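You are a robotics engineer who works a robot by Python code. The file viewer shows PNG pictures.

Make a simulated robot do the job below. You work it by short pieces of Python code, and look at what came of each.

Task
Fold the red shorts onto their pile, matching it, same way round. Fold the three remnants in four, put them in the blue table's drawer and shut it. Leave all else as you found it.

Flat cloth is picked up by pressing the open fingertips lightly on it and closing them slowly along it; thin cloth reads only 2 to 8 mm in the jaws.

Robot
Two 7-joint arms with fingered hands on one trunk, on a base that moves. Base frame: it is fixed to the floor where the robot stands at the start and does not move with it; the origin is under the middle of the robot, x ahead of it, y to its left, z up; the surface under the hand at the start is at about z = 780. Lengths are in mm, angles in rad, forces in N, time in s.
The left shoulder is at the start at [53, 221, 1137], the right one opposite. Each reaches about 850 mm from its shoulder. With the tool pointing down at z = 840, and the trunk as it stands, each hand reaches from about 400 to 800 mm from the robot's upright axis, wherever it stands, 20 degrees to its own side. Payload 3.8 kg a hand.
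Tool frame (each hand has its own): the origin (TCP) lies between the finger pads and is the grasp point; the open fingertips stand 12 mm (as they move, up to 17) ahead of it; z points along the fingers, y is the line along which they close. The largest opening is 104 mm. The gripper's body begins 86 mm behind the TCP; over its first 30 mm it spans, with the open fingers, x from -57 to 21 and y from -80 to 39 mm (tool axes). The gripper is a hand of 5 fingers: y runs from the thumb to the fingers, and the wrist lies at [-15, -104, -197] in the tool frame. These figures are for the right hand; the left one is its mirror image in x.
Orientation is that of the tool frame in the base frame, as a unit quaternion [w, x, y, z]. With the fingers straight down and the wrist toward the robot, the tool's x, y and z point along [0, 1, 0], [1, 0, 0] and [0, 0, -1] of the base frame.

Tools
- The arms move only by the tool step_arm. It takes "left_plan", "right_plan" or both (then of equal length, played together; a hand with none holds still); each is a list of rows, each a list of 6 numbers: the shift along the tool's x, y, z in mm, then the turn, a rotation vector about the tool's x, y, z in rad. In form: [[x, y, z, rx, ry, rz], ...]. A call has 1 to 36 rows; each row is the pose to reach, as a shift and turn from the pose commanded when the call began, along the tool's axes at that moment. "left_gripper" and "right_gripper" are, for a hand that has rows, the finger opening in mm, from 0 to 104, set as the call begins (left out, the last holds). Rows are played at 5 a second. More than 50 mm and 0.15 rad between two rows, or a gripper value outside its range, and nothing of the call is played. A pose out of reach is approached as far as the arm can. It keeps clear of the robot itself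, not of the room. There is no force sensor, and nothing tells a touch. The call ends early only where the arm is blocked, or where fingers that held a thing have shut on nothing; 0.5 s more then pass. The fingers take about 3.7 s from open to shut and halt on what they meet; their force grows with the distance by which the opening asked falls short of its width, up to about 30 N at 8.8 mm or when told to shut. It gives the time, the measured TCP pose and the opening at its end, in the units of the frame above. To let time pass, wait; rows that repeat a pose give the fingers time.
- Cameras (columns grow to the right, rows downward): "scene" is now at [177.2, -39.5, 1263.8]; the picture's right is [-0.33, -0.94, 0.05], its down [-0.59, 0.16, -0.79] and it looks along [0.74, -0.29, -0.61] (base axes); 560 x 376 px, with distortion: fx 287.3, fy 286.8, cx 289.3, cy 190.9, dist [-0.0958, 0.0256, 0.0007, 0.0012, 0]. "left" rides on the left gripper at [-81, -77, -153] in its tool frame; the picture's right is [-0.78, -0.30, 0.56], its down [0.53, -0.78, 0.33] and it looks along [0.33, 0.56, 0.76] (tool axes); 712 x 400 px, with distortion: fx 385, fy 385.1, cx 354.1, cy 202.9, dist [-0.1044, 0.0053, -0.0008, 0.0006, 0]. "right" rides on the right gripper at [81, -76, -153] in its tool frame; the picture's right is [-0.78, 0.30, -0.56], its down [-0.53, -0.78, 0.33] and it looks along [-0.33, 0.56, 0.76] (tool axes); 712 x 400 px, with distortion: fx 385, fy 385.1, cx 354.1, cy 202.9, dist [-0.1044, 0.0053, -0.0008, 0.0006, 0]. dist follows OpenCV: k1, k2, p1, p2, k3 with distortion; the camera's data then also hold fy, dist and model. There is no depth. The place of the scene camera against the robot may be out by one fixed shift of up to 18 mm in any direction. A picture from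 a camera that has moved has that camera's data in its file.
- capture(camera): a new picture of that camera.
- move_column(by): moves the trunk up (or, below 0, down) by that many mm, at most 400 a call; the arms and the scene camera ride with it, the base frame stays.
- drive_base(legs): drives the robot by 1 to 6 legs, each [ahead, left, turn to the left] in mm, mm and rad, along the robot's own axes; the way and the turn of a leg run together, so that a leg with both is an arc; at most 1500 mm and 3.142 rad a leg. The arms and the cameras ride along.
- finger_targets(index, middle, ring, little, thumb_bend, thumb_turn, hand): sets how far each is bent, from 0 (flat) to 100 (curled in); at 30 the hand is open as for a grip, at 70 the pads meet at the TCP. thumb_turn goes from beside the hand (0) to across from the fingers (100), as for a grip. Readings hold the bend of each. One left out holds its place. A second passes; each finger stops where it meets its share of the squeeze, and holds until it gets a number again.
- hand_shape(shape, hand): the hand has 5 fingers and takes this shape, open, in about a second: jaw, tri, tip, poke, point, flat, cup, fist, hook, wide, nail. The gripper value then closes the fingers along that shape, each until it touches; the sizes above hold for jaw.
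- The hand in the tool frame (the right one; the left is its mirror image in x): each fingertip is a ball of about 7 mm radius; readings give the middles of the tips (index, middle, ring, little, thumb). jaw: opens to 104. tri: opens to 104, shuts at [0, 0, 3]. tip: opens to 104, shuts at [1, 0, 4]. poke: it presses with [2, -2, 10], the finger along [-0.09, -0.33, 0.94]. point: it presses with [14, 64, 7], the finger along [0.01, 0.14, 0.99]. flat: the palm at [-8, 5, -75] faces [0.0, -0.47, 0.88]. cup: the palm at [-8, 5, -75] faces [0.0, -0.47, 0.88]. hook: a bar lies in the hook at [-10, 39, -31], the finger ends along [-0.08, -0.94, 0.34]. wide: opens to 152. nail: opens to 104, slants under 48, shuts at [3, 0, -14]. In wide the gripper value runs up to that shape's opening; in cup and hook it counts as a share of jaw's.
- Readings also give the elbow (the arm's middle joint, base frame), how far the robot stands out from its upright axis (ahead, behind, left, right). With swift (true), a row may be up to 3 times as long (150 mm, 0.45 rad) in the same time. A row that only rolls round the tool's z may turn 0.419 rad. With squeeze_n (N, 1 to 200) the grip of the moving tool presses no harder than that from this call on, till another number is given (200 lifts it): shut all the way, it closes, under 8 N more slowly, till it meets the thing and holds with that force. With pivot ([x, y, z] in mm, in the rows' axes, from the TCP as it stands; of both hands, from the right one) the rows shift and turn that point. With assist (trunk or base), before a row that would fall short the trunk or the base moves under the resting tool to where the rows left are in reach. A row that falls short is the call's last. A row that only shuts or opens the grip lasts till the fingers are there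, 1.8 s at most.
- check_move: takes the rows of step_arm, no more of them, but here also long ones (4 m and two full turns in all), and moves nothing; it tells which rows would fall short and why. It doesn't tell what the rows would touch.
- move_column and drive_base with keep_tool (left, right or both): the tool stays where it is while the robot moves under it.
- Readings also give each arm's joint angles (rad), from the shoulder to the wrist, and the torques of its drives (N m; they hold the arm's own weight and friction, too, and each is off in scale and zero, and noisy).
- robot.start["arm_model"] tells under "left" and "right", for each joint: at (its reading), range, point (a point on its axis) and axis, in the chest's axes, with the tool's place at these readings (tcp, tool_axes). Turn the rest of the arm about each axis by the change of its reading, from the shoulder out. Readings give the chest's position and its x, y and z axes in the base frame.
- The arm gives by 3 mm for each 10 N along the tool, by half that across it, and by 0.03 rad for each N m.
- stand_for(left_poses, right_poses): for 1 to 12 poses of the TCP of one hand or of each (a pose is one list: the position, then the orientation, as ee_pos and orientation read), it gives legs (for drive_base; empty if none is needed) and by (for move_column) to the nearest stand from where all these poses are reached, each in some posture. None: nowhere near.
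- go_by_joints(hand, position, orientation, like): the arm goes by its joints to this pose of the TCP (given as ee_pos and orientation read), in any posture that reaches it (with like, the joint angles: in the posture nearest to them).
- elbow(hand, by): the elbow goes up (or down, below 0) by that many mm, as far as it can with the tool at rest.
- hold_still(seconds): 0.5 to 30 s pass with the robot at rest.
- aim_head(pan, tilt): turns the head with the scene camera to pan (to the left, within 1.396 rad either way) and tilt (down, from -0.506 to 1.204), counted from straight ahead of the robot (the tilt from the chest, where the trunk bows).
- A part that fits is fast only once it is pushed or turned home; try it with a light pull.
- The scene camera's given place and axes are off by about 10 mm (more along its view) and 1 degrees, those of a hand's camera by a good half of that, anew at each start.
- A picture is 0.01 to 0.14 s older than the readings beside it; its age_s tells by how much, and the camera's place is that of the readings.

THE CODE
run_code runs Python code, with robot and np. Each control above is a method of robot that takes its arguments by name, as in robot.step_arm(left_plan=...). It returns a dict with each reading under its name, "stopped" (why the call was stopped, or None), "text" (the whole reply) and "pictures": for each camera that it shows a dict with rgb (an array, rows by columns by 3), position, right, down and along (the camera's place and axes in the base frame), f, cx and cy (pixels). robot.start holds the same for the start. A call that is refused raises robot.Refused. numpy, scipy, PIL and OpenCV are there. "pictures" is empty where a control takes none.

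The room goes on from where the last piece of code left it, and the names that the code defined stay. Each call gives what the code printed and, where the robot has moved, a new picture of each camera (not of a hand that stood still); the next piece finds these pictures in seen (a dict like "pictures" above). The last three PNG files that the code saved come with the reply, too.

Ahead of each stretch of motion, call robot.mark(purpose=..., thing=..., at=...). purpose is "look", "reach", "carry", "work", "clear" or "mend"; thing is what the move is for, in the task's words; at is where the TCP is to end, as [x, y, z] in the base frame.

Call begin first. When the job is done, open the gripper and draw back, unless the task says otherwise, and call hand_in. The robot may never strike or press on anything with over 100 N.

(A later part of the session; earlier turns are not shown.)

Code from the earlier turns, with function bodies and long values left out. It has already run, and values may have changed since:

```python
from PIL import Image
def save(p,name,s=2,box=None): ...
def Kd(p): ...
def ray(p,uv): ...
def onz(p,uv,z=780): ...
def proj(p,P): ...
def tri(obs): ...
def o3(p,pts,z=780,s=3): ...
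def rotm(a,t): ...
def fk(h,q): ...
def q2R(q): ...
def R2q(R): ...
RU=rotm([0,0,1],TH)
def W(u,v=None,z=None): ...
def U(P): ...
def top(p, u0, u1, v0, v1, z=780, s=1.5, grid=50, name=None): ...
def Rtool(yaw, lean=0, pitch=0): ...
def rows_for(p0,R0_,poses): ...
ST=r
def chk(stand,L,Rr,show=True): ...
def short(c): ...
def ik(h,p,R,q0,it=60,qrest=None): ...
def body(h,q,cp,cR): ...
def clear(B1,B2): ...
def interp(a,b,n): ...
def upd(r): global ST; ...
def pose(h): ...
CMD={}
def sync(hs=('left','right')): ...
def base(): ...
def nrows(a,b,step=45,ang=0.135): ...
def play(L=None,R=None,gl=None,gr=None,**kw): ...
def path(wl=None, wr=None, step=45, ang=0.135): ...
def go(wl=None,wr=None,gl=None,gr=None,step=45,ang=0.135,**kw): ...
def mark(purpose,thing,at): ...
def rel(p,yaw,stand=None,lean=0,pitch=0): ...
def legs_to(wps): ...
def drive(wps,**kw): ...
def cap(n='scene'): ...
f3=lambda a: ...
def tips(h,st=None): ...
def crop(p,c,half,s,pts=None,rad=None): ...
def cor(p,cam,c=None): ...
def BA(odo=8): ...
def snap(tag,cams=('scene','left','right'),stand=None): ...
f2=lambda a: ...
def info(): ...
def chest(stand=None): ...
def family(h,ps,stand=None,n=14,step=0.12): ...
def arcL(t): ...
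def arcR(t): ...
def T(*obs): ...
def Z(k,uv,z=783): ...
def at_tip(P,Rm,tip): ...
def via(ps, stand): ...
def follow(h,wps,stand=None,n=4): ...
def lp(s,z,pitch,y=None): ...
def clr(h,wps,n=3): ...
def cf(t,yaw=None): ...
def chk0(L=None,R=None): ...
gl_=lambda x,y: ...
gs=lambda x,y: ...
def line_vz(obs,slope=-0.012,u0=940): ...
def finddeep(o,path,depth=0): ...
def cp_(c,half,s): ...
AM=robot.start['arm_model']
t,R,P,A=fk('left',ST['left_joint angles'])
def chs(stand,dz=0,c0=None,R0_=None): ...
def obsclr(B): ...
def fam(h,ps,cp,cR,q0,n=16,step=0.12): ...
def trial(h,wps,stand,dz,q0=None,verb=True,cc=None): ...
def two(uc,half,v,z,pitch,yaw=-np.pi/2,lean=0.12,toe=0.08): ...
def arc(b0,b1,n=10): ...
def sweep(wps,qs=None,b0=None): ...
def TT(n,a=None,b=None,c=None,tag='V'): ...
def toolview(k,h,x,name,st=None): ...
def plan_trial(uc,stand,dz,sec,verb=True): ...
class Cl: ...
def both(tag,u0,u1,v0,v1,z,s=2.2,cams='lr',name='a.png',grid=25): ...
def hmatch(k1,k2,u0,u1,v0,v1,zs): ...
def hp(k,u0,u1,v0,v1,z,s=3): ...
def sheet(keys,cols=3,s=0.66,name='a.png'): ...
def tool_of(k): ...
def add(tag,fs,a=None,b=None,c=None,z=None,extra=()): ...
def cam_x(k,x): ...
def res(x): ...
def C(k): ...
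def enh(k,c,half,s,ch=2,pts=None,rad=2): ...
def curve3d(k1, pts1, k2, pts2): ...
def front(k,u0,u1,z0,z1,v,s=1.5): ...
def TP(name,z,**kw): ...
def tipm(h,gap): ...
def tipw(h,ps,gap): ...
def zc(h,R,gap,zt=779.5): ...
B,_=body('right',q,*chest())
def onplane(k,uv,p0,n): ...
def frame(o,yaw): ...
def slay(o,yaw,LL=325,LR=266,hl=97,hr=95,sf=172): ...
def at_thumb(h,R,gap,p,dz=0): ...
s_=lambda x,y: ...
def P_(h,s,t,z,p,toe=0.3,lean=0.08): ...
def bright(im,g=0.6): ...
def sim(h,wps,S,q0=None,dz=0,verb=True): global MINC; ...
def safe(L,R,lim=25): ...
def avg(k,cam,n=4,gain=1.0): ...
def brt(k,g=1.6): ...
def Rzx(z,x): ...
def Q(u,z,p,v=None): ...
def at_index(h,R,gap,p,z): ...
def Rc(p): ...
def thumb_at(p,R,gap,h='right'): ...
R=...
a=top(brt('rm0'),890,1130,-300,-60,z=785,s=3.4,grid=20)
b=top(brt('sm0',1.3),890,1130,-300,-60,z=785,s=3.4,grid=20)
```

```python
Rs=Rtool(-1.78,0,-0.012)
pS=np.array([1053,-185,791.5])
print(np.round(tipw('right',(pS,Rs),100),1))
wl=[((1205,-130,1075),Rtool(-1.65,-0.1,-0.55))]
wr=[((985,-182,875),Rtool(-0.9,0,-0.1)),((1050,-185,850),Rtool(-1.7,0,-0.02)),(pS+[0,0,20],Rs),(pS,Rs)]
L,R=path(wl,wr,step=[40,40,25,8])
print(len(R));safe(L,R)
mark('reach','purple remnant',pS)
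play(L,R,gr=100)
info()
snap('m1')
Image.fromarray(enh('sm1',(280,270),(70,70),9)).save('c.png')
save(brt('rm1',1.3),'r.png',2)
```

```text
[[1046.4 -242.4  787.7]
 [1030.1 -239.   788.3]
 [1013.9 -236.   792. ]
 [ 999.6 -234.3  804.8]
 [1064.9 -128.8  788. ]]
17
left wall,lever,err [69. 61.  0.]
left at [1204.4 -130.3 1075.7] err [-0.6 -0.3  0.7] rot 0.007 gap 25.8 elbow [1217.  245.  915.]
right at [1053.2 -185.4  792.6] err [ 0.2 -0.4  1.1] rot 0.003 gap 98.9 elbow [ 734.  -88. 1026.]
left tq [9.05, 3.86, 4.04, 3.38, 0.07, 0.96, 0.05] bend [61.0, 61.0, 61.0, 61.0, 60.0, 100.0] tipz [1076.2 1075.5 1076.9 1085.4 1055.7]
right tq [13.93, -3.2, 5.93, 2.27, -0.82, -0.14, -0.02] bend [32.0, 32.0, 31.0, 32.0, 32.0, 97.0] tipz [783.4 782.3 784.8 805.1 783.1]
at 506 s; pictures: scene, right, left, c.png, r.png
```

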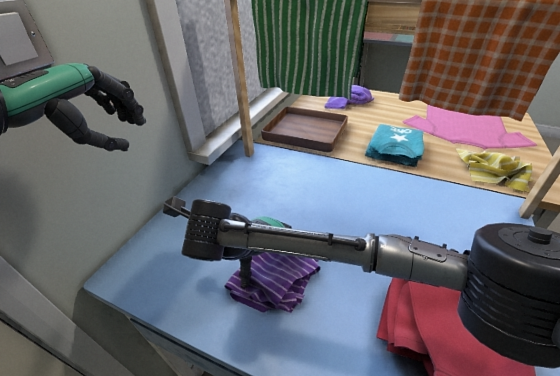

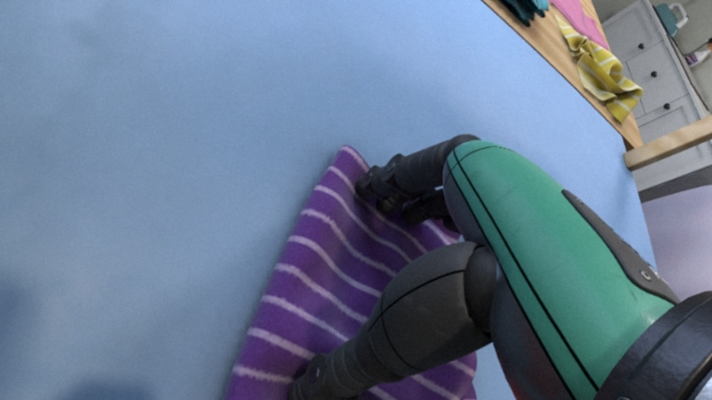

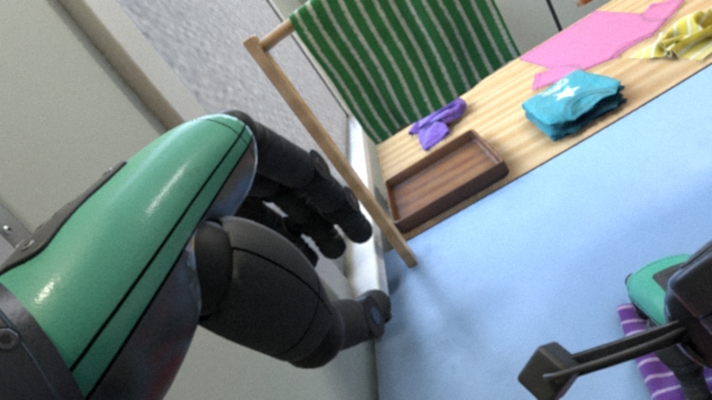

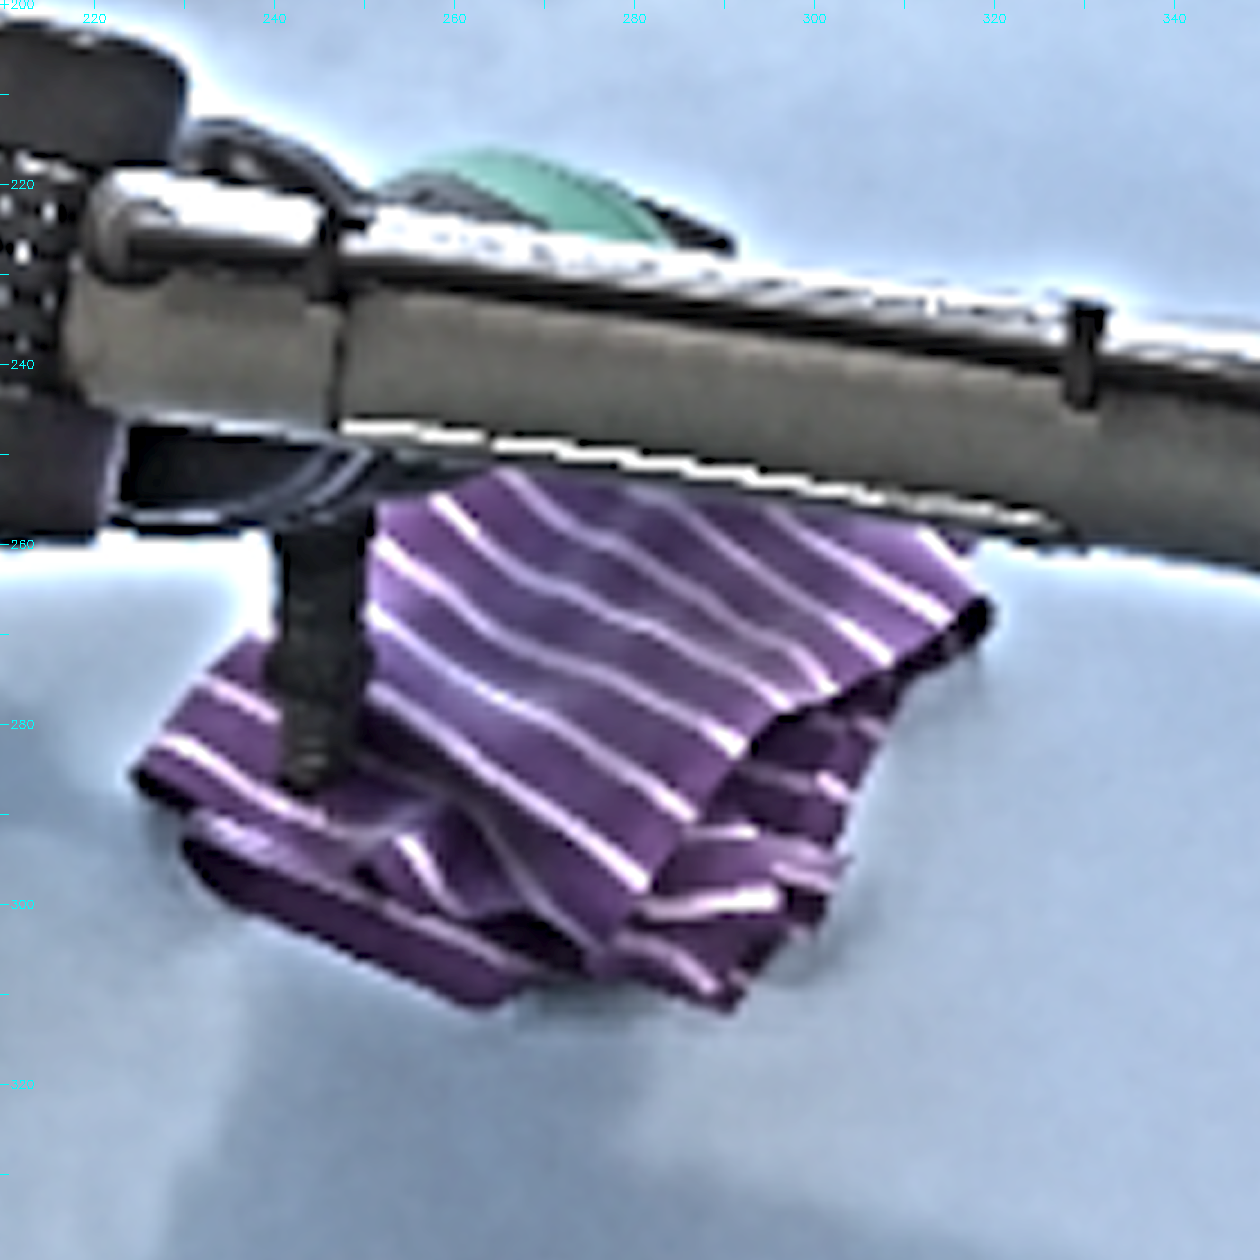

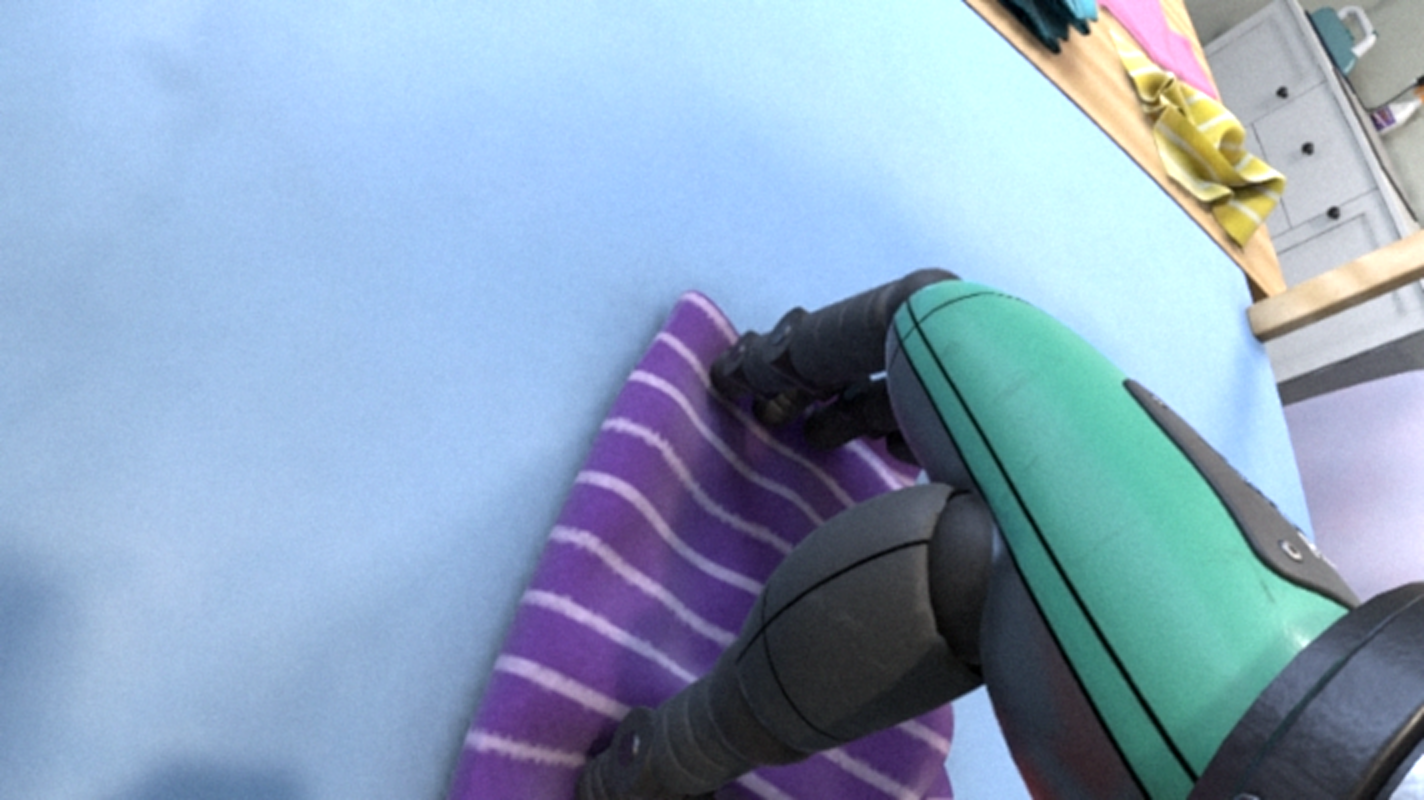

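```python
z=790.3
wr=[((1053,-185,z),Rs),((1025,-135,z),Rtool(-1.0,0,-0.012))]
L,R=path(None,wr,step=16,ang=0.11)
print(len(R),chk0(None,R))
mark('work','purple remnant',(955,-44,z))
play(None,R)
info()
snap('m2',('scene','right'))
Image.fromarray(enh('sm2',(280,290),(70,70),9)).save('c.png')
```

```text
9 OK
right at [1025.5 -134.5  791. ] err [0.5 0.5 0.7] rot 0.005 gap 98.9 elbow [ 639. -124. 1041.]
left tq [9.48, 4.29, 3.73, 3.66, 0.06, 0.92, 0.08] bend [61.0, 61.0, 61.0, 61.0, 60.0, 100.0] tipz [1076.  1075.3 1076.7 1085.2 1055.5]
right tq [13.46, -0.49, 7.0, 2.71, -0.82, 0.2, -0.02] bend [31.0, 32.0, 31.0, 32.0, 32.0, 97.0] tipz [781.7 780.7 783.2 803.6 781.5]
at 508 s; pictures: scene, right, c.png
```

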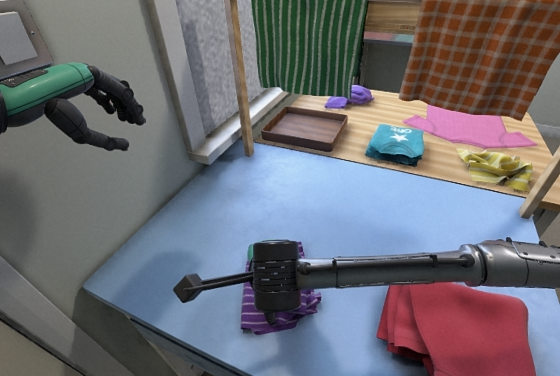

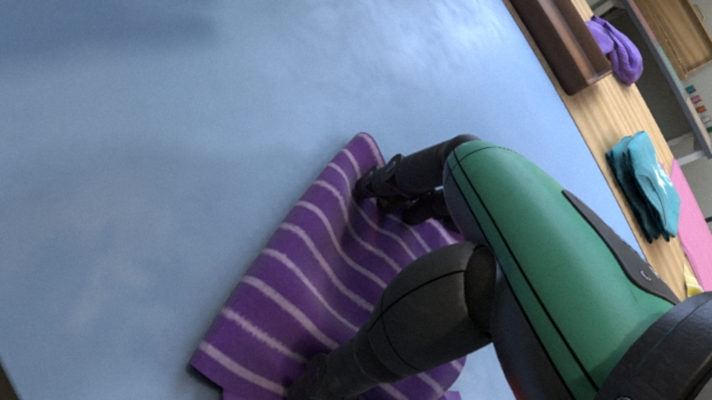

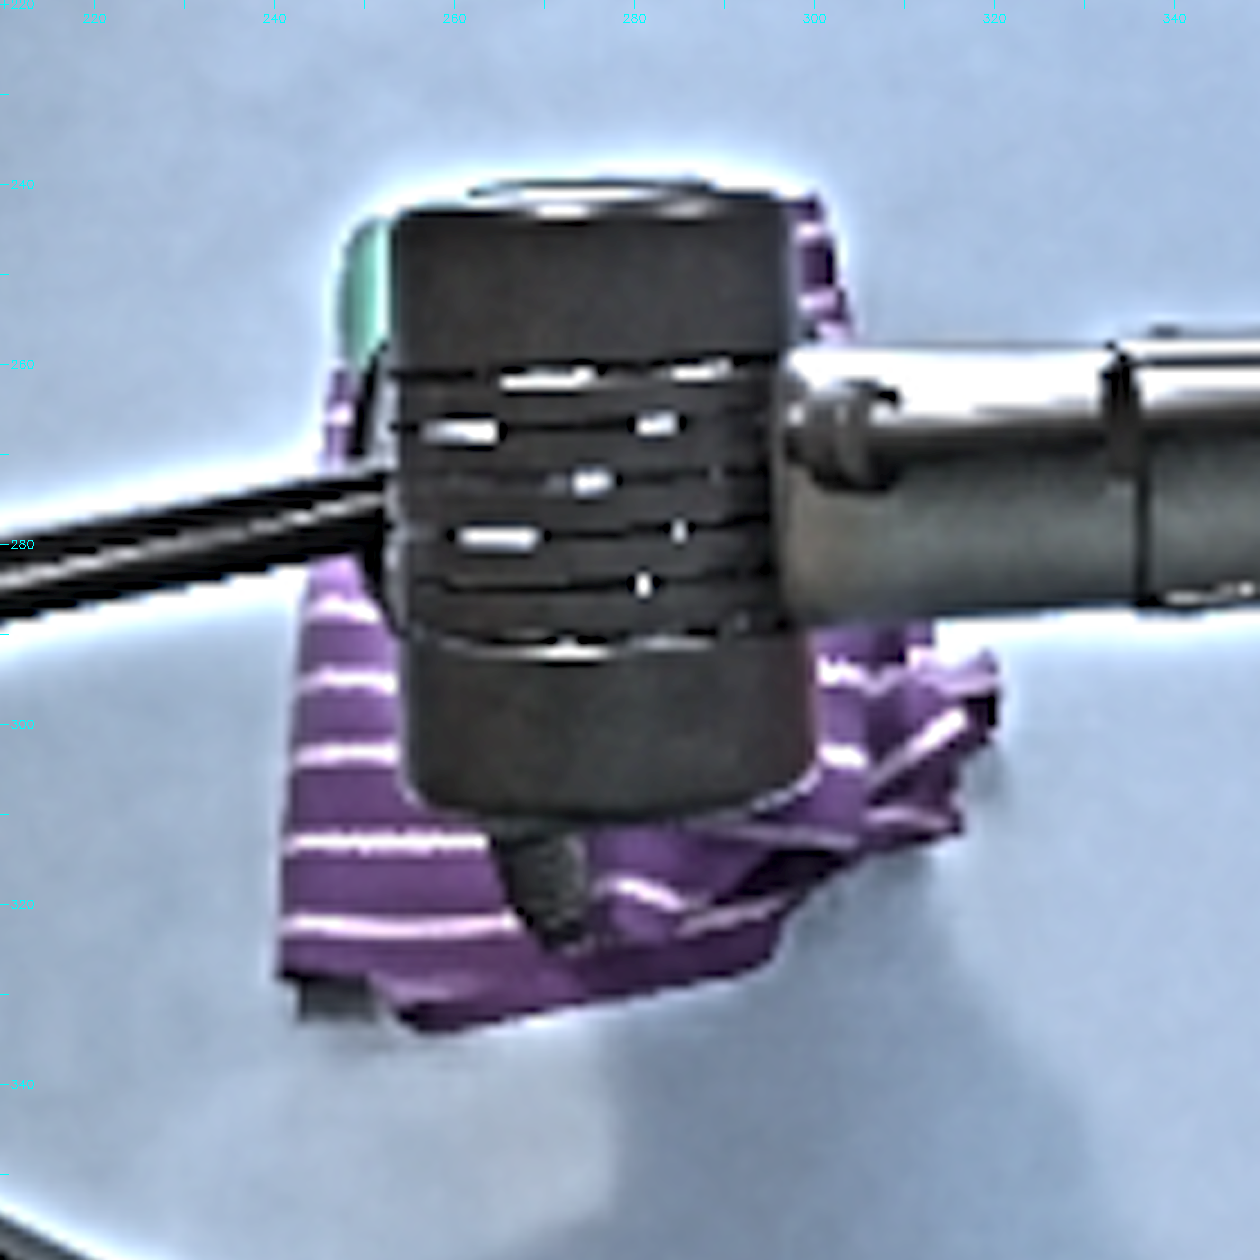

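```python
A=Z('rm2',(364,132),790);B=Z('rm2',(190,363),790);print(A,B,'spine normal',np.arctan2(*(A-B)[[1,0]])+np.pi/2)
print('dist TCP-spine',np.cross((B-A)[:2]/np.linalg.norm((B-A)[:2]),(pose('right')[0]-A)[:2]))
z=789.6
wr=[((1023,-131,z),Rtool(-0.95,0,-0.012)),((985,-85,z),Rtool(-0.35,0,-0.012)),((957,-58,z),Rtool(0.02,0,-0.012))]
L,R=path(None,wr,step=16,ang=0.11)
print(len(R),chk0(None,R))
play(None,R)
info()
snap('m3',('scene','right'))
a=top(brt('rm3'),830,1090,-200,40,z=787,s=3.2,grid=20)
b=top(brt('sm3',1.3),830,1090,-200,40,z=787,s=3.2,grid=20)
Image.fromarray(np.hstack([a,b])).save('a.png')
```

```text
Traceback (most recent call last):
  File "code251", line 1, in <module>
    A=Z('rm2',(364,132),790);B=Z('rm2',(190,363),790);print(A,B,'spine normal',np.arctan2(*(A-B)[[1,0]])+np.pi/2)
                                                                                           ~~~~~^^^^^^^
IndexError: index 1 is out of bounds for axis 0 with size 1
at 508 s; pictures: none, as the robot has not moved
```

```python
A=Z('rm2',(364,132),790).ravel();B=Z('rm2',(190,363),790).ravel();d=(B-A)[:2];d/=np.linalg.norm(d)
print(A,B,'spine normal',np.arctan2(d[1],d[0])-np.pi/2)
e=(pose('right')[0]-A)[:2];print('dist TCP-spine',d[0]*e[1]-d[1]*e[0])
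z=789.6
wr=[((1023,-131,z),Rtool(-0.95,0,-0.012)),((985,-85,z),Rtool(-0.35,0,-0.012)),((957,-58,z),Rtool(0.02,0,-0.012))]
L,R=path(None,wr,step=16,ang=0.11)
print(len(R),chk0(None,R))
play(None,R)
info()
snap('m3',('scene','right'))
a=top(brt('rm3'),830,1090,-200,40,z=787,s=3.2,grid=20)
b=top(brt('sm3',1.3),830,1090,-200,40,z=787,s=3.2,grid=20)
Image.fromarray(np.hstack([a,b])).save('a.png')
```

```text
[1091.5 -198.4  790. ] [1033.8  -53.5  790. ] spine normal 0.3789585750384672
dist TCP-spine 37.72434550912428
11 OK
right at [957.7 -58.  791.1] err [0.7 0.  1.5] rot 0.008 gap 100.6 elbow [ 547. -134. 1100.]
left tq [8.98, 3.8, 3.87, 3.61, 0.07, 0.95, 0.05] bend [61.0, 61.0, 61.0, 61.0, 60.0, 100.0] tipz [1075.9 1075.2 1076.5 1085.  1055.4]
right tq [11.84, -0.03, 6.46, 1.91, -0.13, 0.52, 0.09] bend [31.0, 32.0, 31.0, 32.0, 31.0, 97.0] tipz [782.  781.  783.5 803.8 781.4]
at 511 s; pictures: scene, right, a.png
```

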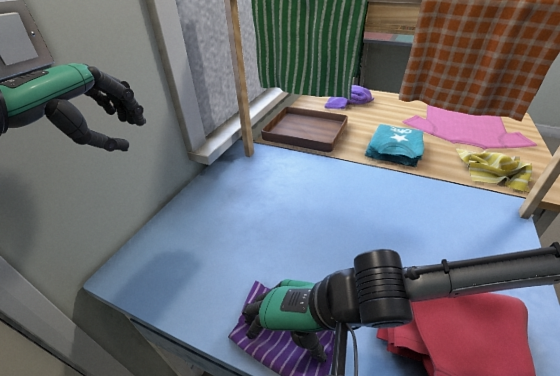

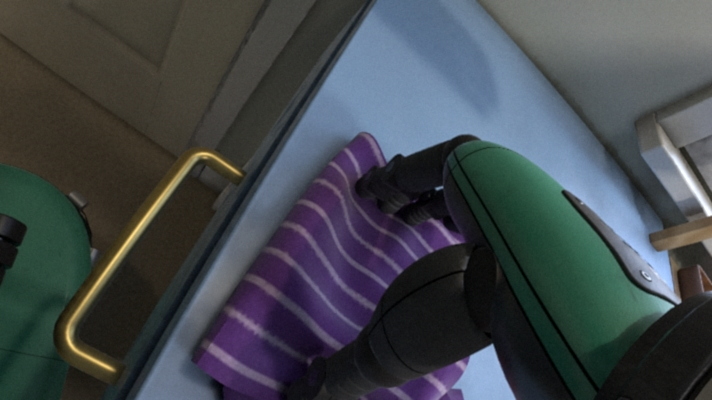

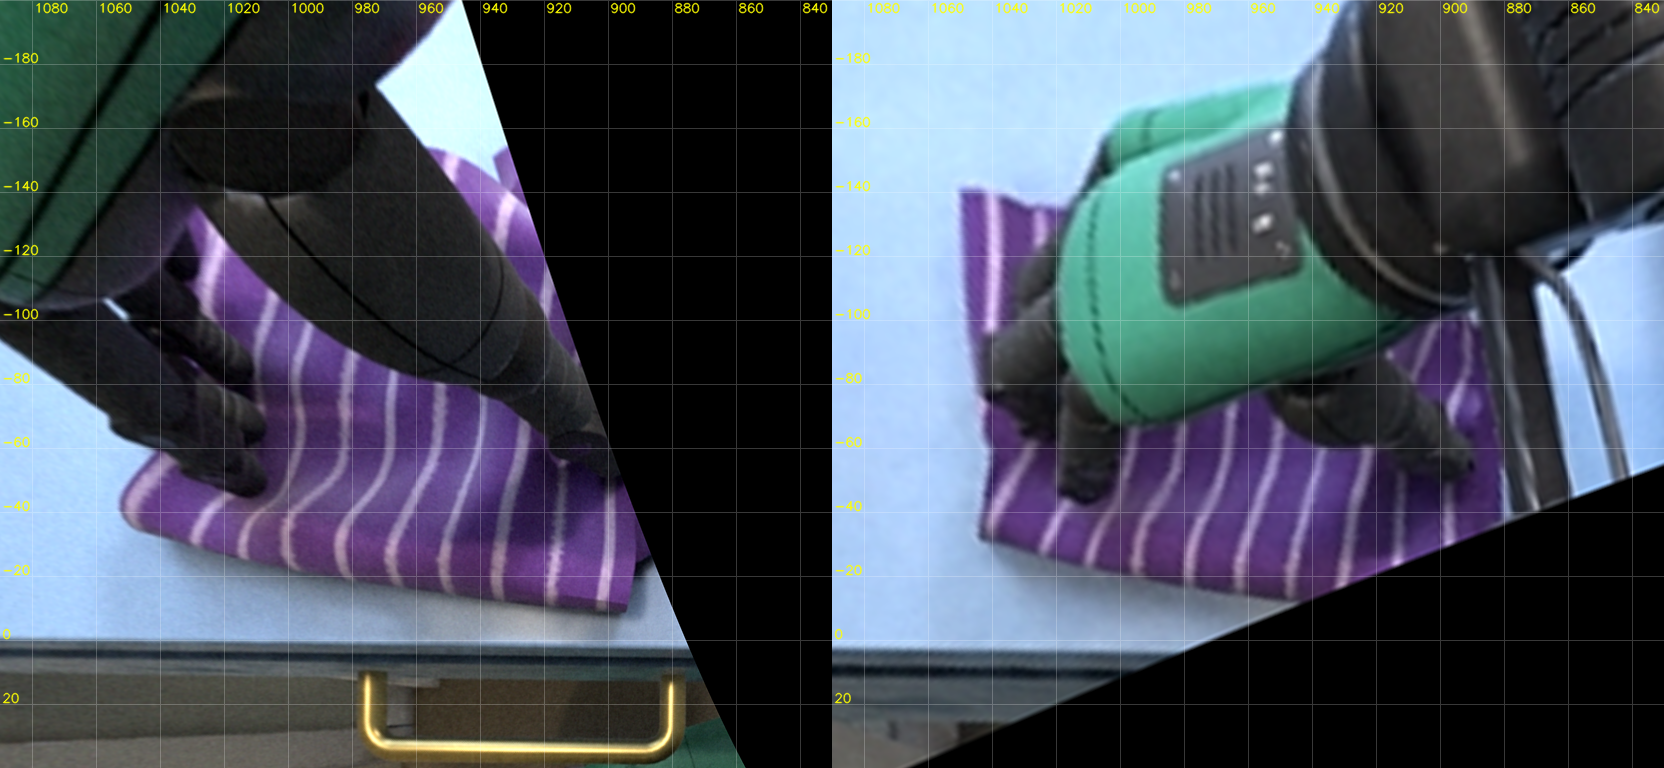

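```python
def RR(h,pitch=-1.35,lean=0.2,toe=0.03,Y=-np.pi/2):
    # rail grip: hands toed in about the vertical
    sg=-1 if h=='l' else 1
    return rotm([0,0,1],sg*lean)@Rtool(Y,sg*0.0,pitch)
for S in [(860,245,-1.45),(870,250,-1.5),(850,250,-1.4)]:
    print(S)
    ql=sim('left',[((1180,-330,1180),RR('l',-1.1)),((1172,-400,1195),RR('l')),((1172,-520,1195),RR('l')),((1150,-450,1260),RR('l',-1.2)),((1095,-420,990),RR('l',-0.6)),((1085,-230,797),RR('l',-0.5))],S)
    qr=sim('right',[((980,-200,950),Rtool(-0.8,0,-0.5)),((1008,-400,1195),RR('r')),((1008,-520,1195),RR('r')),((986,-450,1260),RR('r',-1.2)),((931,-420,990),RR('r',-0.6)),((921,-230,797),RR('r',-0.5))],S)
```

```text
(860, 245, -1.45)
  l [1180. -330. 1180.] e 0 elb [1219.   84.  914.] wall 81 lever 92 axis 321 low 842 [ 0.63  0.39  0.16  2.07  0.8  -0.84 -0.16]
  l [1172. -400. 1195.] e 0 elb [1206.   59.  924.] wall 91 lever 110 axis 321 low 852 [ 0.72  0.34  0.02  1.79  0.99 -0.41 -0.45]
  l [1172. -520. 1195.] e 0 elb [1201.  -13. 1000.] wall 91 lever 142 axis 356 low 928 [ 1.1   0.31 -0.21  1.17  1.68 -0.24 -1.16]
  l [1150. -450. 1260.] e 0 elb [1212.   -6.  998.] wall 94 lever 130 axis 360 low 926 [ 1.08  0.35 -0.14  1.57  0.72 -0.61 -0.14]
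  l [1095. -420.  990.] e 0 elb [1197.   50.  926.] wall 109 lever 120 axis 317 low 854 [ 0.75  0.33 -0.26  1.7   0.49 -0.94  0.02]
  l [1085. -230.  797.] e 0 elb [1203.  269.  874.] wall 103 lever 113 axis 272 low 799 [-0.09  0.45 -0.15  2.14  0.34 -0.65  0.07]
  r [ 980. -200.  950.] e 0 elb [ 510.  -88. 1073.] wall 370 lever 410 axis 263 low 952 [ 1.44  0.71 -1.54  2.28  0.27 -1.    1.24]
  r [1008. -400. 1195.] e 0 elb [ 631. -127. 1093.] wall 293 lever 452 axis 365 low 1021 [ 1.54  0.28 -1.39  1.64 -0.56 -1.23  1.56]
  r [1008. -520. 1195.] e 0 elb [ 679. -128. 1111.] wall 293 lever 549 axis 342 low 1039 [ 1.61  0.12 -1.39  1.07 -0.66 -0.89  1.81]
  r [ 986. -450. 1260.] e 0 elb [ 629. -130. 1143.] wall 316 lever 531 axis 368 low 1071 [ 1.71  0.29 -1.28  1.49 -0.2  -1.07  1.39]
  r [ 931. -420.  990.] e 0 elb [ 571. -111. 1068.] wall 366 lever 511 axis 387 low 992 [ 1.43  0.49 -1.36  1.69  0.16 -1.16  1.3 ]
  r [ 921. -230.  797.] e 0 elb [545. -57. 974.] wall 374 lever 409 axis 238 low 799 [ 1.05  0.56 -1.64  2.03 -0.28 -1.43  1.62]
(870, 250, -1.5)
  l [1180. -330. 1180.] e 0 elb [1224.   80.  911.] wall 81 lever 93 axis 320 low 839 [ 0.6   0.4   0.2   2.11  0.77 -0.86 -0.14]
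  l [1172. -400. 1195.] e 0 elb [1210.   55.  919.] wall 91 lever 110 axis 320 low 847 [ 0.69  0.36  0.06  1.83  0.93 -0.42 -0.4 ]
  l [1172. -520. 1195.] e 0 elb [1224.  -12. 1001.] wall 82 lever 127 axis 368 low 929 [ 1.08  0.42 -0.28  1.23  1.67 -0.17 -1.06]
  l [1150. -450. 1260.] e 0 elb [1208.  -14.  991.] wall 98 lever 139 axis 357 low 919 [ 1.05  0.34 -0.07  1.61  0.68 -0.65 -0.14]
  l [1095. -420.  990.] e 0 elb [1193.   46.  918.] wall 113 lever 128 axis 310 low 846 [ 0.71  0.32 -0.19  1.73  0.45 -0.97  0.01]
  l [1085. -230.  797.] e 0 elb [1197.  269.  869.] wall 109 lever 121 axis 256 low 797 [-0.14  0.38 -0.09  2.17  0.32 -0.66  0.03]
  r [ 980. -200.  950.] e 0 elb [ 510.  -69. 1073.] wall 370 lever 410 axis 266 low 952 [ 1.44  0.68 -1.54  2.25  0.3  -0.95  1.21]
  r [1008. -400. 1195.] e 0 elb [ 635. -110. 1087.] wall 293 lever 452 axis 357 low 1015 [ 1.52  0.24 -1.36  1.6  -0.58 -1.17  1.56]
  r [1008. -520. 1195.] e 0 elb [ 691. -111. 1109.] wall 293 lever 549 axis 331 low 1037 [ 1.6   0.05 -1.36  0.99 -0.7  -0.83  1.83]
  r [ 986. -450. 1260.] e 0 elb [ 636. -114. 1138.] wall 316 lever 531 axis 361 low 1066 [ 1.69  0.23 -1.25  1.44 -0.22 -1.02  1.38]
  r [ 931. -420.  990.] e 0 elb [ 578.  -95. 1064.] wall 366 lever 511 axis 380 low 992 [ 1.42  0.43 -1.34  1.64  0.16 -1.11  1.26]
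  r [ 921. -230.  797.] e 0 elb [544. -35. 970.] wall 374 lever 409 axis 242 low 799 [ 1.04  0.54 -1.61  2.01 -0.29 -1.37  1.58]
(850, 250, -1.4)
  l [1180. -330. 1180.] e 0 elb [1214.   93.  921.] wall 81 lever 89 axis 324 low 849 [ 0.69  0.37  0.1   2.    0.83 -0.82 -0.2 ]
  l [1172. -400. 1195.] e 0 elb [1202.   66.  933.] wall 91 lever 104 axis 325 low 861 [ 0.79  0.33 -0.04  1.71  1.07 -0.39 -0.53]
  l [1172. -520. 1195.] e 0 elb [1172.  -12. 1012.] wall 91 lever 160 axis 344 low 940 [ 1.17  0.19 -0.12  1.04  1.73 -0.33 -1.34]
  l [1150. -450. 1260.] e 0 elb [1211.    7. 1011.] wall 95 lever 120 axis 363 low 939 [ 1.14  0.34 -0.21  1.48  0.78 -0.56 -0.16]
  l [1095. -420.  990.] e 0 elb [1196.   57.  938.] wall 110 lever 112 axis 324 low 866 [ 0.82  0.33 -0.33  1.62  0.53 -0.9   0.02]
  l [1085. -230.  797.] e 0 elb [1207.  269.  877.] wall 99 lever 108 axis 285 low 799 [ 0.    0.5  -0.23  2.09  0.36 -0.64  0.09]
  r [ 980. -200.  950.] e 0 elb [ 511.  -97. 1075.] wall 370 lever 410 axis 269 low 952 [ 1.44  0.73 -1.54  2.28  0.26 -1.02  1.27]
  r [1008. -400. 1195.] e 0 elb [ 629. -133. 1098.] wall 293 lever 452 axis 370 low 1026 [ 1.56  0.32 -1.4   1.64 -0.55 -1.25  1.57]
  r [1008. -520. 1195.] e 0 elb [ 675. -133. 1113.] wall 293 lever 549 axis 349 low 1041 [ 1.62  0.16 -1.4   1.08 -0.64 -0.91  1.8 ]
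  r [ 986. -450. 1260.] e 0 elb [ 626. -136. 1146.] wall 316 lever 531 axis 374 low 1074 [ 1.72  0.33 -1.29  1.5  -0.2  -1.09  1.4 ]
  r [ 931. -420.  990.] e 0 elb [ 568. -118. 1071.] wall 366 lever 511 axis 392 low 992 [ 1.44  0.52 -1.37  1.7   0.16 -1.17  1.32]
  r [ 921. -230.  797.] e 0 elb [546. -69. 978.] wall 374 lever 409 axis 243 low 799 [ 1.07  0.58 -1.65  2.03 -0.27 -1.46  1.65]
at 511 s; pictures: none, as the robot has not moved
```

```python
SG=(862,246,-1.45)
def tocur(ps,S):
    b=base();Rz=rotm([0,0,1],b[2]-S[2])
    return (np.array([b[0],b[1],0])+Rz@(np.array(ps[0],float)-[S[0],S[1],0]),Rz@ps[1])
z=789.6
L,R=path(None,[((955,-56,z),Rtool(0.14,0,-0.012))],step=16,ang=0.07)
play(None,R)
pl=tocur(((1168,-380,1190),RR('l')),SG);pr=tocur(((1004,-380,1190),RR('r')),SG)
print(pl[0],pr[0])
cl=CMD['left']
wl=[cl,(cl[0]+[0,-40,25],Rtool(-1.62,-0.1,-0.75)),pl]
wr=[((955,-58,830),Rtool(0.14,0,-0.012)),((985,-170,960),Rtool(-0.55,0,-0.45)),pr]
L,R=path(wl,wr,step=[20,45,45]);print(len(R))
safe(L,R)
mark('reach','green remnant',pr[0])
play(L,R,gl=52,gr=52)
upd(robot.aim_head(pan=0.15,tilt=0.25))
sweep([SG])
snap('m4')
save(C('sm4'),'s.png',2)
```

```text
right at [955.7 -56.  791. ] err [0.7 0.  1.4] rot 0.007 gap 100.6 elbow [ 551. -136. 1113.]
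[1209.62 -296.48 1190.  ] [1048.02 -324.39 1190.  ]
19
left wall,lever,err [74. 66.  0.]
left at [1209.6 -295.9 1191.5] err [-0.   0.6  1.5] rot 0.005 gap 51.4 elbow [1166.  155.  912.]
right at [1048.6 -323.5 1190.7] err [0.6 0.9 0.7] rot 0.009 gap 52.6 elbow [ 630. -140. 1103.]
(862, 246, -1.45) wall,pole,post,table(axis),lampfoot(axis),lowest [  90. 1868.  308.    0. 2305.  839.]
at 517 s; pictures: scene, right, left, s.png
```

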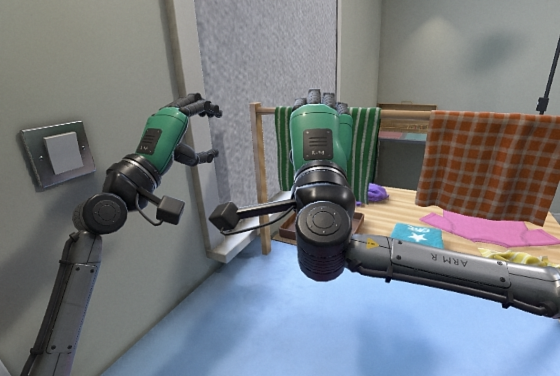

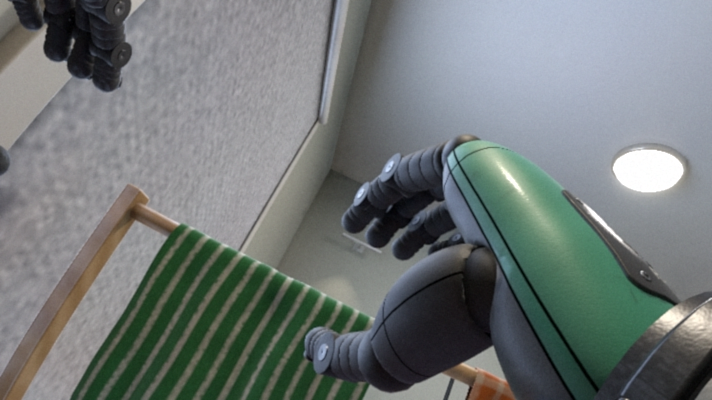

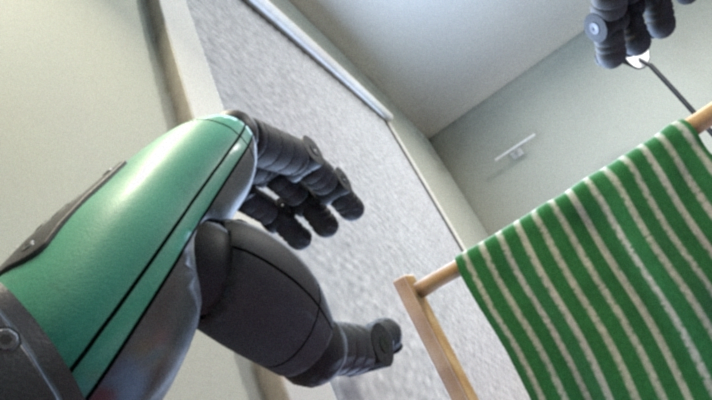

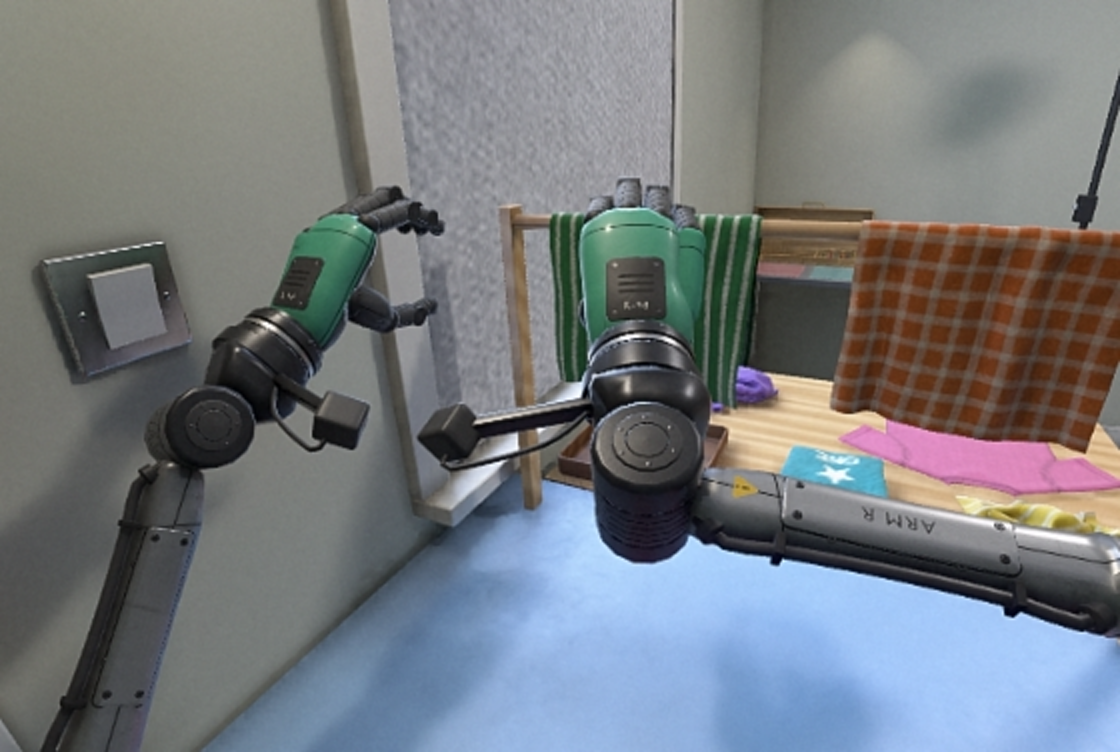

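```python
mark('reach','green remnant',(1004,-380,1190))
drive([SG])
snap('m5')
sync()
print(pose('left')[0],pose('right')[0],base())
save(C('sm5'),'s.png',3,(160,60,560,260));save(C('lm5'),'l.png',2);save(C('rm5'),'r.png',2)
```

```text
base [866.82 247.03  -1.45] stands out [680.0, 380.0, 380.0, 340.0]
[1164.68 -381.26 1190.9 ] [1001.59 -380.33 1190.8 ] [866.82 247.03  -1.45]
at 519 s; pictures: scene, right, left, s.png, l.png, r.png
```

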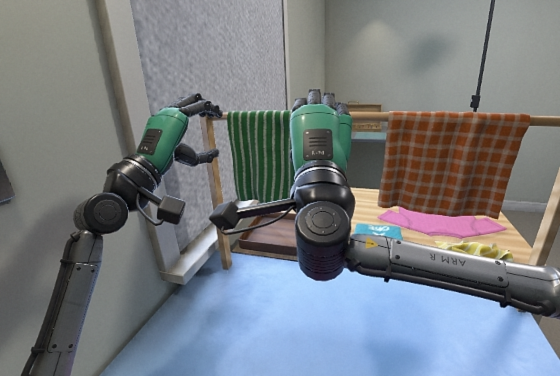

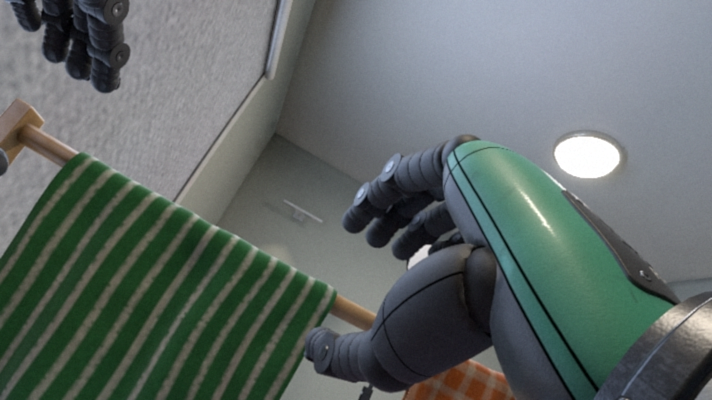

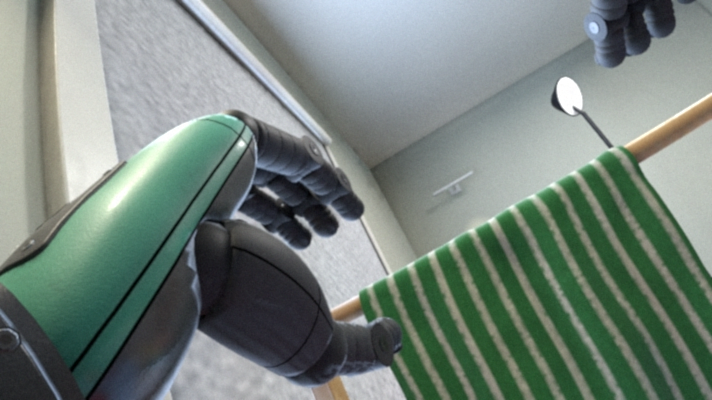

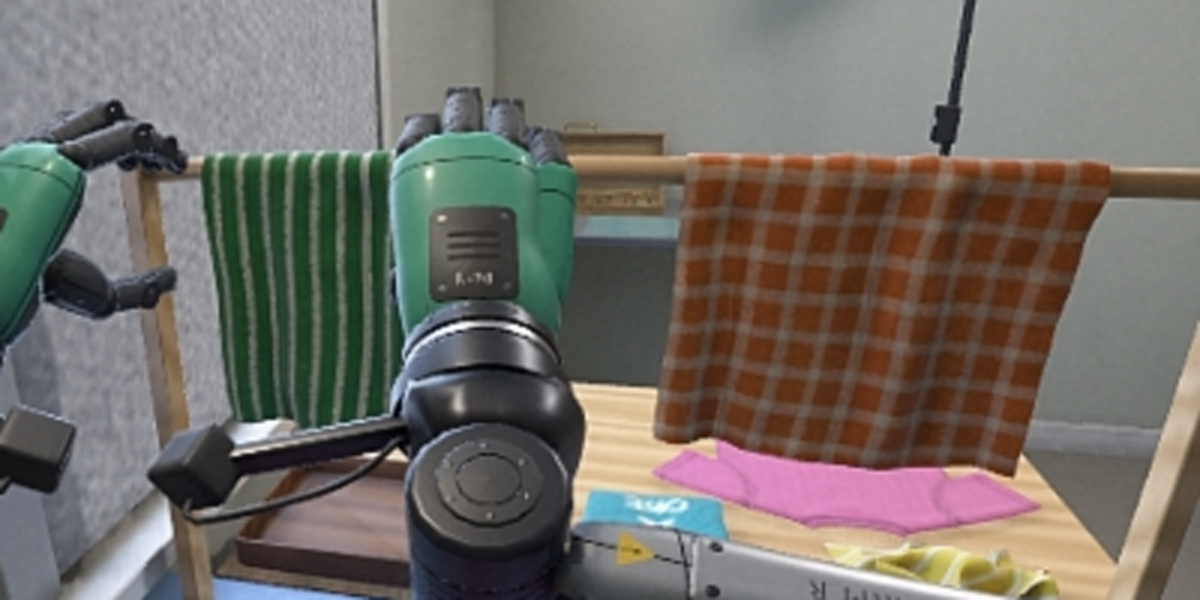

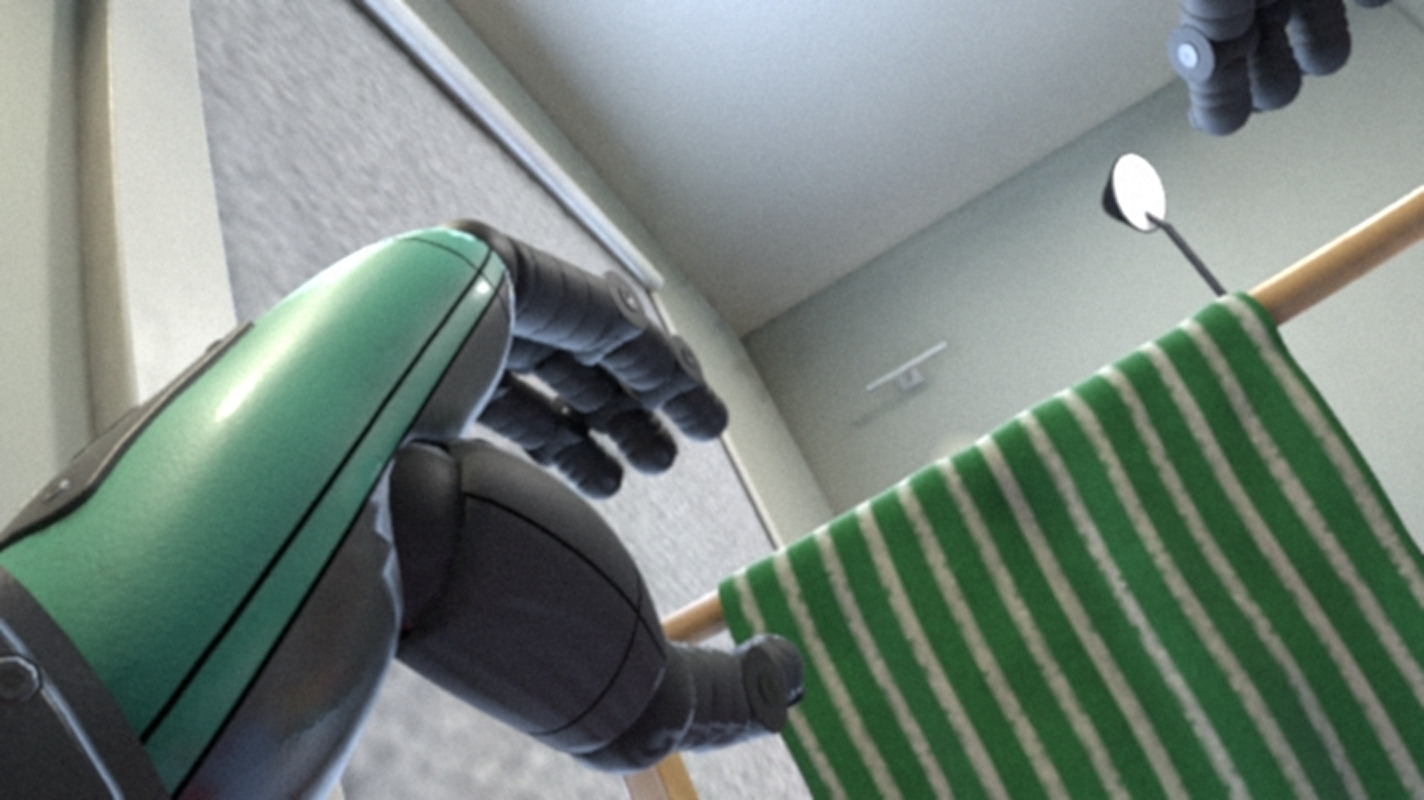

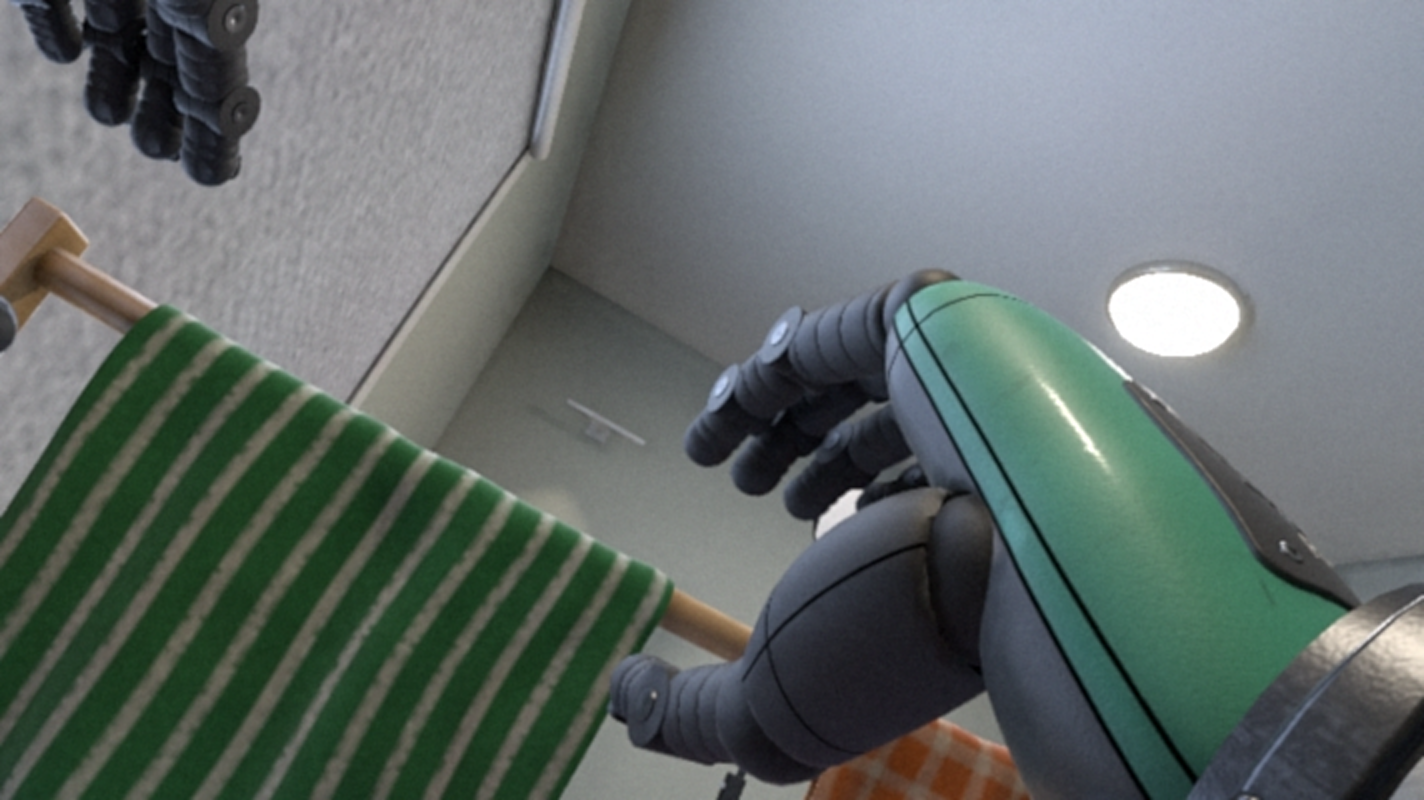

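```python
from scipy.optimize import least_squares
from scipy.ndimage import map_coordinates
def rayU(k,uv):
    p=C(k);return U(p['position']).ravel(),RU.T@ray(p,uv)[0]
def railsil(k,u,v,z,r,sg):
    o=U(C(k)['position']).ravel();d=np.array([v-o[1],z-o[2]]);D=np.linalg.norm(d);a=np.arctan2(d[1],-d[0])+sg*np.arcsin(r/D);Lr=np.sqrt(D*D-r*r)
    return proj(C(k),W(np.array([u,o[1]-Lr*np.cos(a),o[2]+Lr*np.sin(a)])))[0]
def edge(k,uv,n,w=3):
    im=C(k)['rgb'].astype(float);n=np.array(n,float)/np.linalg.norm(n);t=np.array([-n[1],n[0]]);s=np.arange(-w,w+.01,0.1);g=0
    pr=np.zeros((len(s),3))
    for j in range(-3,4):
        P=np.array(uv)+s[:,None]*n+j*t
        pr+=np.stack([map_coordinates(im[...,c],[P[:,1],P[:,0]],order=3,mode='nearest') for c in range(3)],1)
    g=np.linalg.norm(np.gradient(pr,axis=0),axis=1);return np.array(uv)+s[np.argmax(g)]*n
h2=lambda x,y:((x+.5)/2-.5,(y+.5)/2-.5)
s3=lambda x,y:(160+(x+.5)/3-.5,60+(y+.5)/3-.5)
OB=[('lm5',h2(1280,275),(.52,.85),1),('lm5',h2(1400,202),(.52,.85),1),('lm5',h2(1300,311),(.52,.85),-1),('lm5',h2(1400,254),(.52,.85),-1),('lm5',h2(695,602),(.45,.89),1),('lm5',h2(705,635),(.45,.89),-1),
('rm5',h2(120,281),(-.5,.87),1),('rm5',h2(95,316),(-.5,.87),-1),('rm5',h2(715,609),(-.47,.88),1),('rm5',h2(698,645),(-.47,.88),-1),
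('sm5',s3(625,155),(0,1),1),('sm5',s3(670,184),(0,1),-1),('sm5',s3(1150,168),(0,1),1),('sm5',s3(1150,196),(0,1),-1)]
OBS=[(k,edge(k,uv,n,2.5),sg) for k,uv,n,sg in OB]
def res(x,OBS):
    r=[]
    for k,uv,sg in OBS:
        o,d=rayU(k,uv);dd=np.array([1,x[3],0]);n=np.cross(dd,d);n/=np.linalg.norm(n);n*=np.sign(n[2]);r.append((o-np.array([1090,x[0],x[1]]))@n-sg*x[2])
    return r
f=least_squares(lambda x:res([*x,0],OBS),[-520,1195,9]);print(f.x,np.round(f.fun,1))
f2=least_squares(lambda x:res(x,OBS),[-520,1195,9,0]);print(f2.x,np.round(f2.fun,1))
print('cloth ends',T(('lm5',h2(1247,293)),('rm5',h2(674,583))),T(('lm5',h2(719,582)),('rm5',h2(162,305)),('sm5',s3(203,155))))
print('post top corner',T(('lm4',(409,275)),('rm4',(128,184))))
```

```text
[-522.77 1196.01    7.88] [ 0.7  1.1  1.4  1.7 -1.   0.7 -1.1 -2.  -0.8 -1.   1.5 -0.9 -0.5  0.2]
[-527.84 1196.6     7.92   -0.03] [ 0.3  0.5  1.   1.2 -0.1  1.3 -0.2 -1.6 -1.2 -1.4  0.9 -1.4 -0.1  0.9]
cloth ends (array([ 972.5, -507.2, 1203.4]), [0.0, 0.0]) (array([1205.9, -519.5, 1205.4]), [1.6, 2.4, 2.0])
post top corner (array([1233.2, -440.9, 1200.7]), [0.2, 0.2])
at 519 s; pictures: none, as the robot has not moved
```

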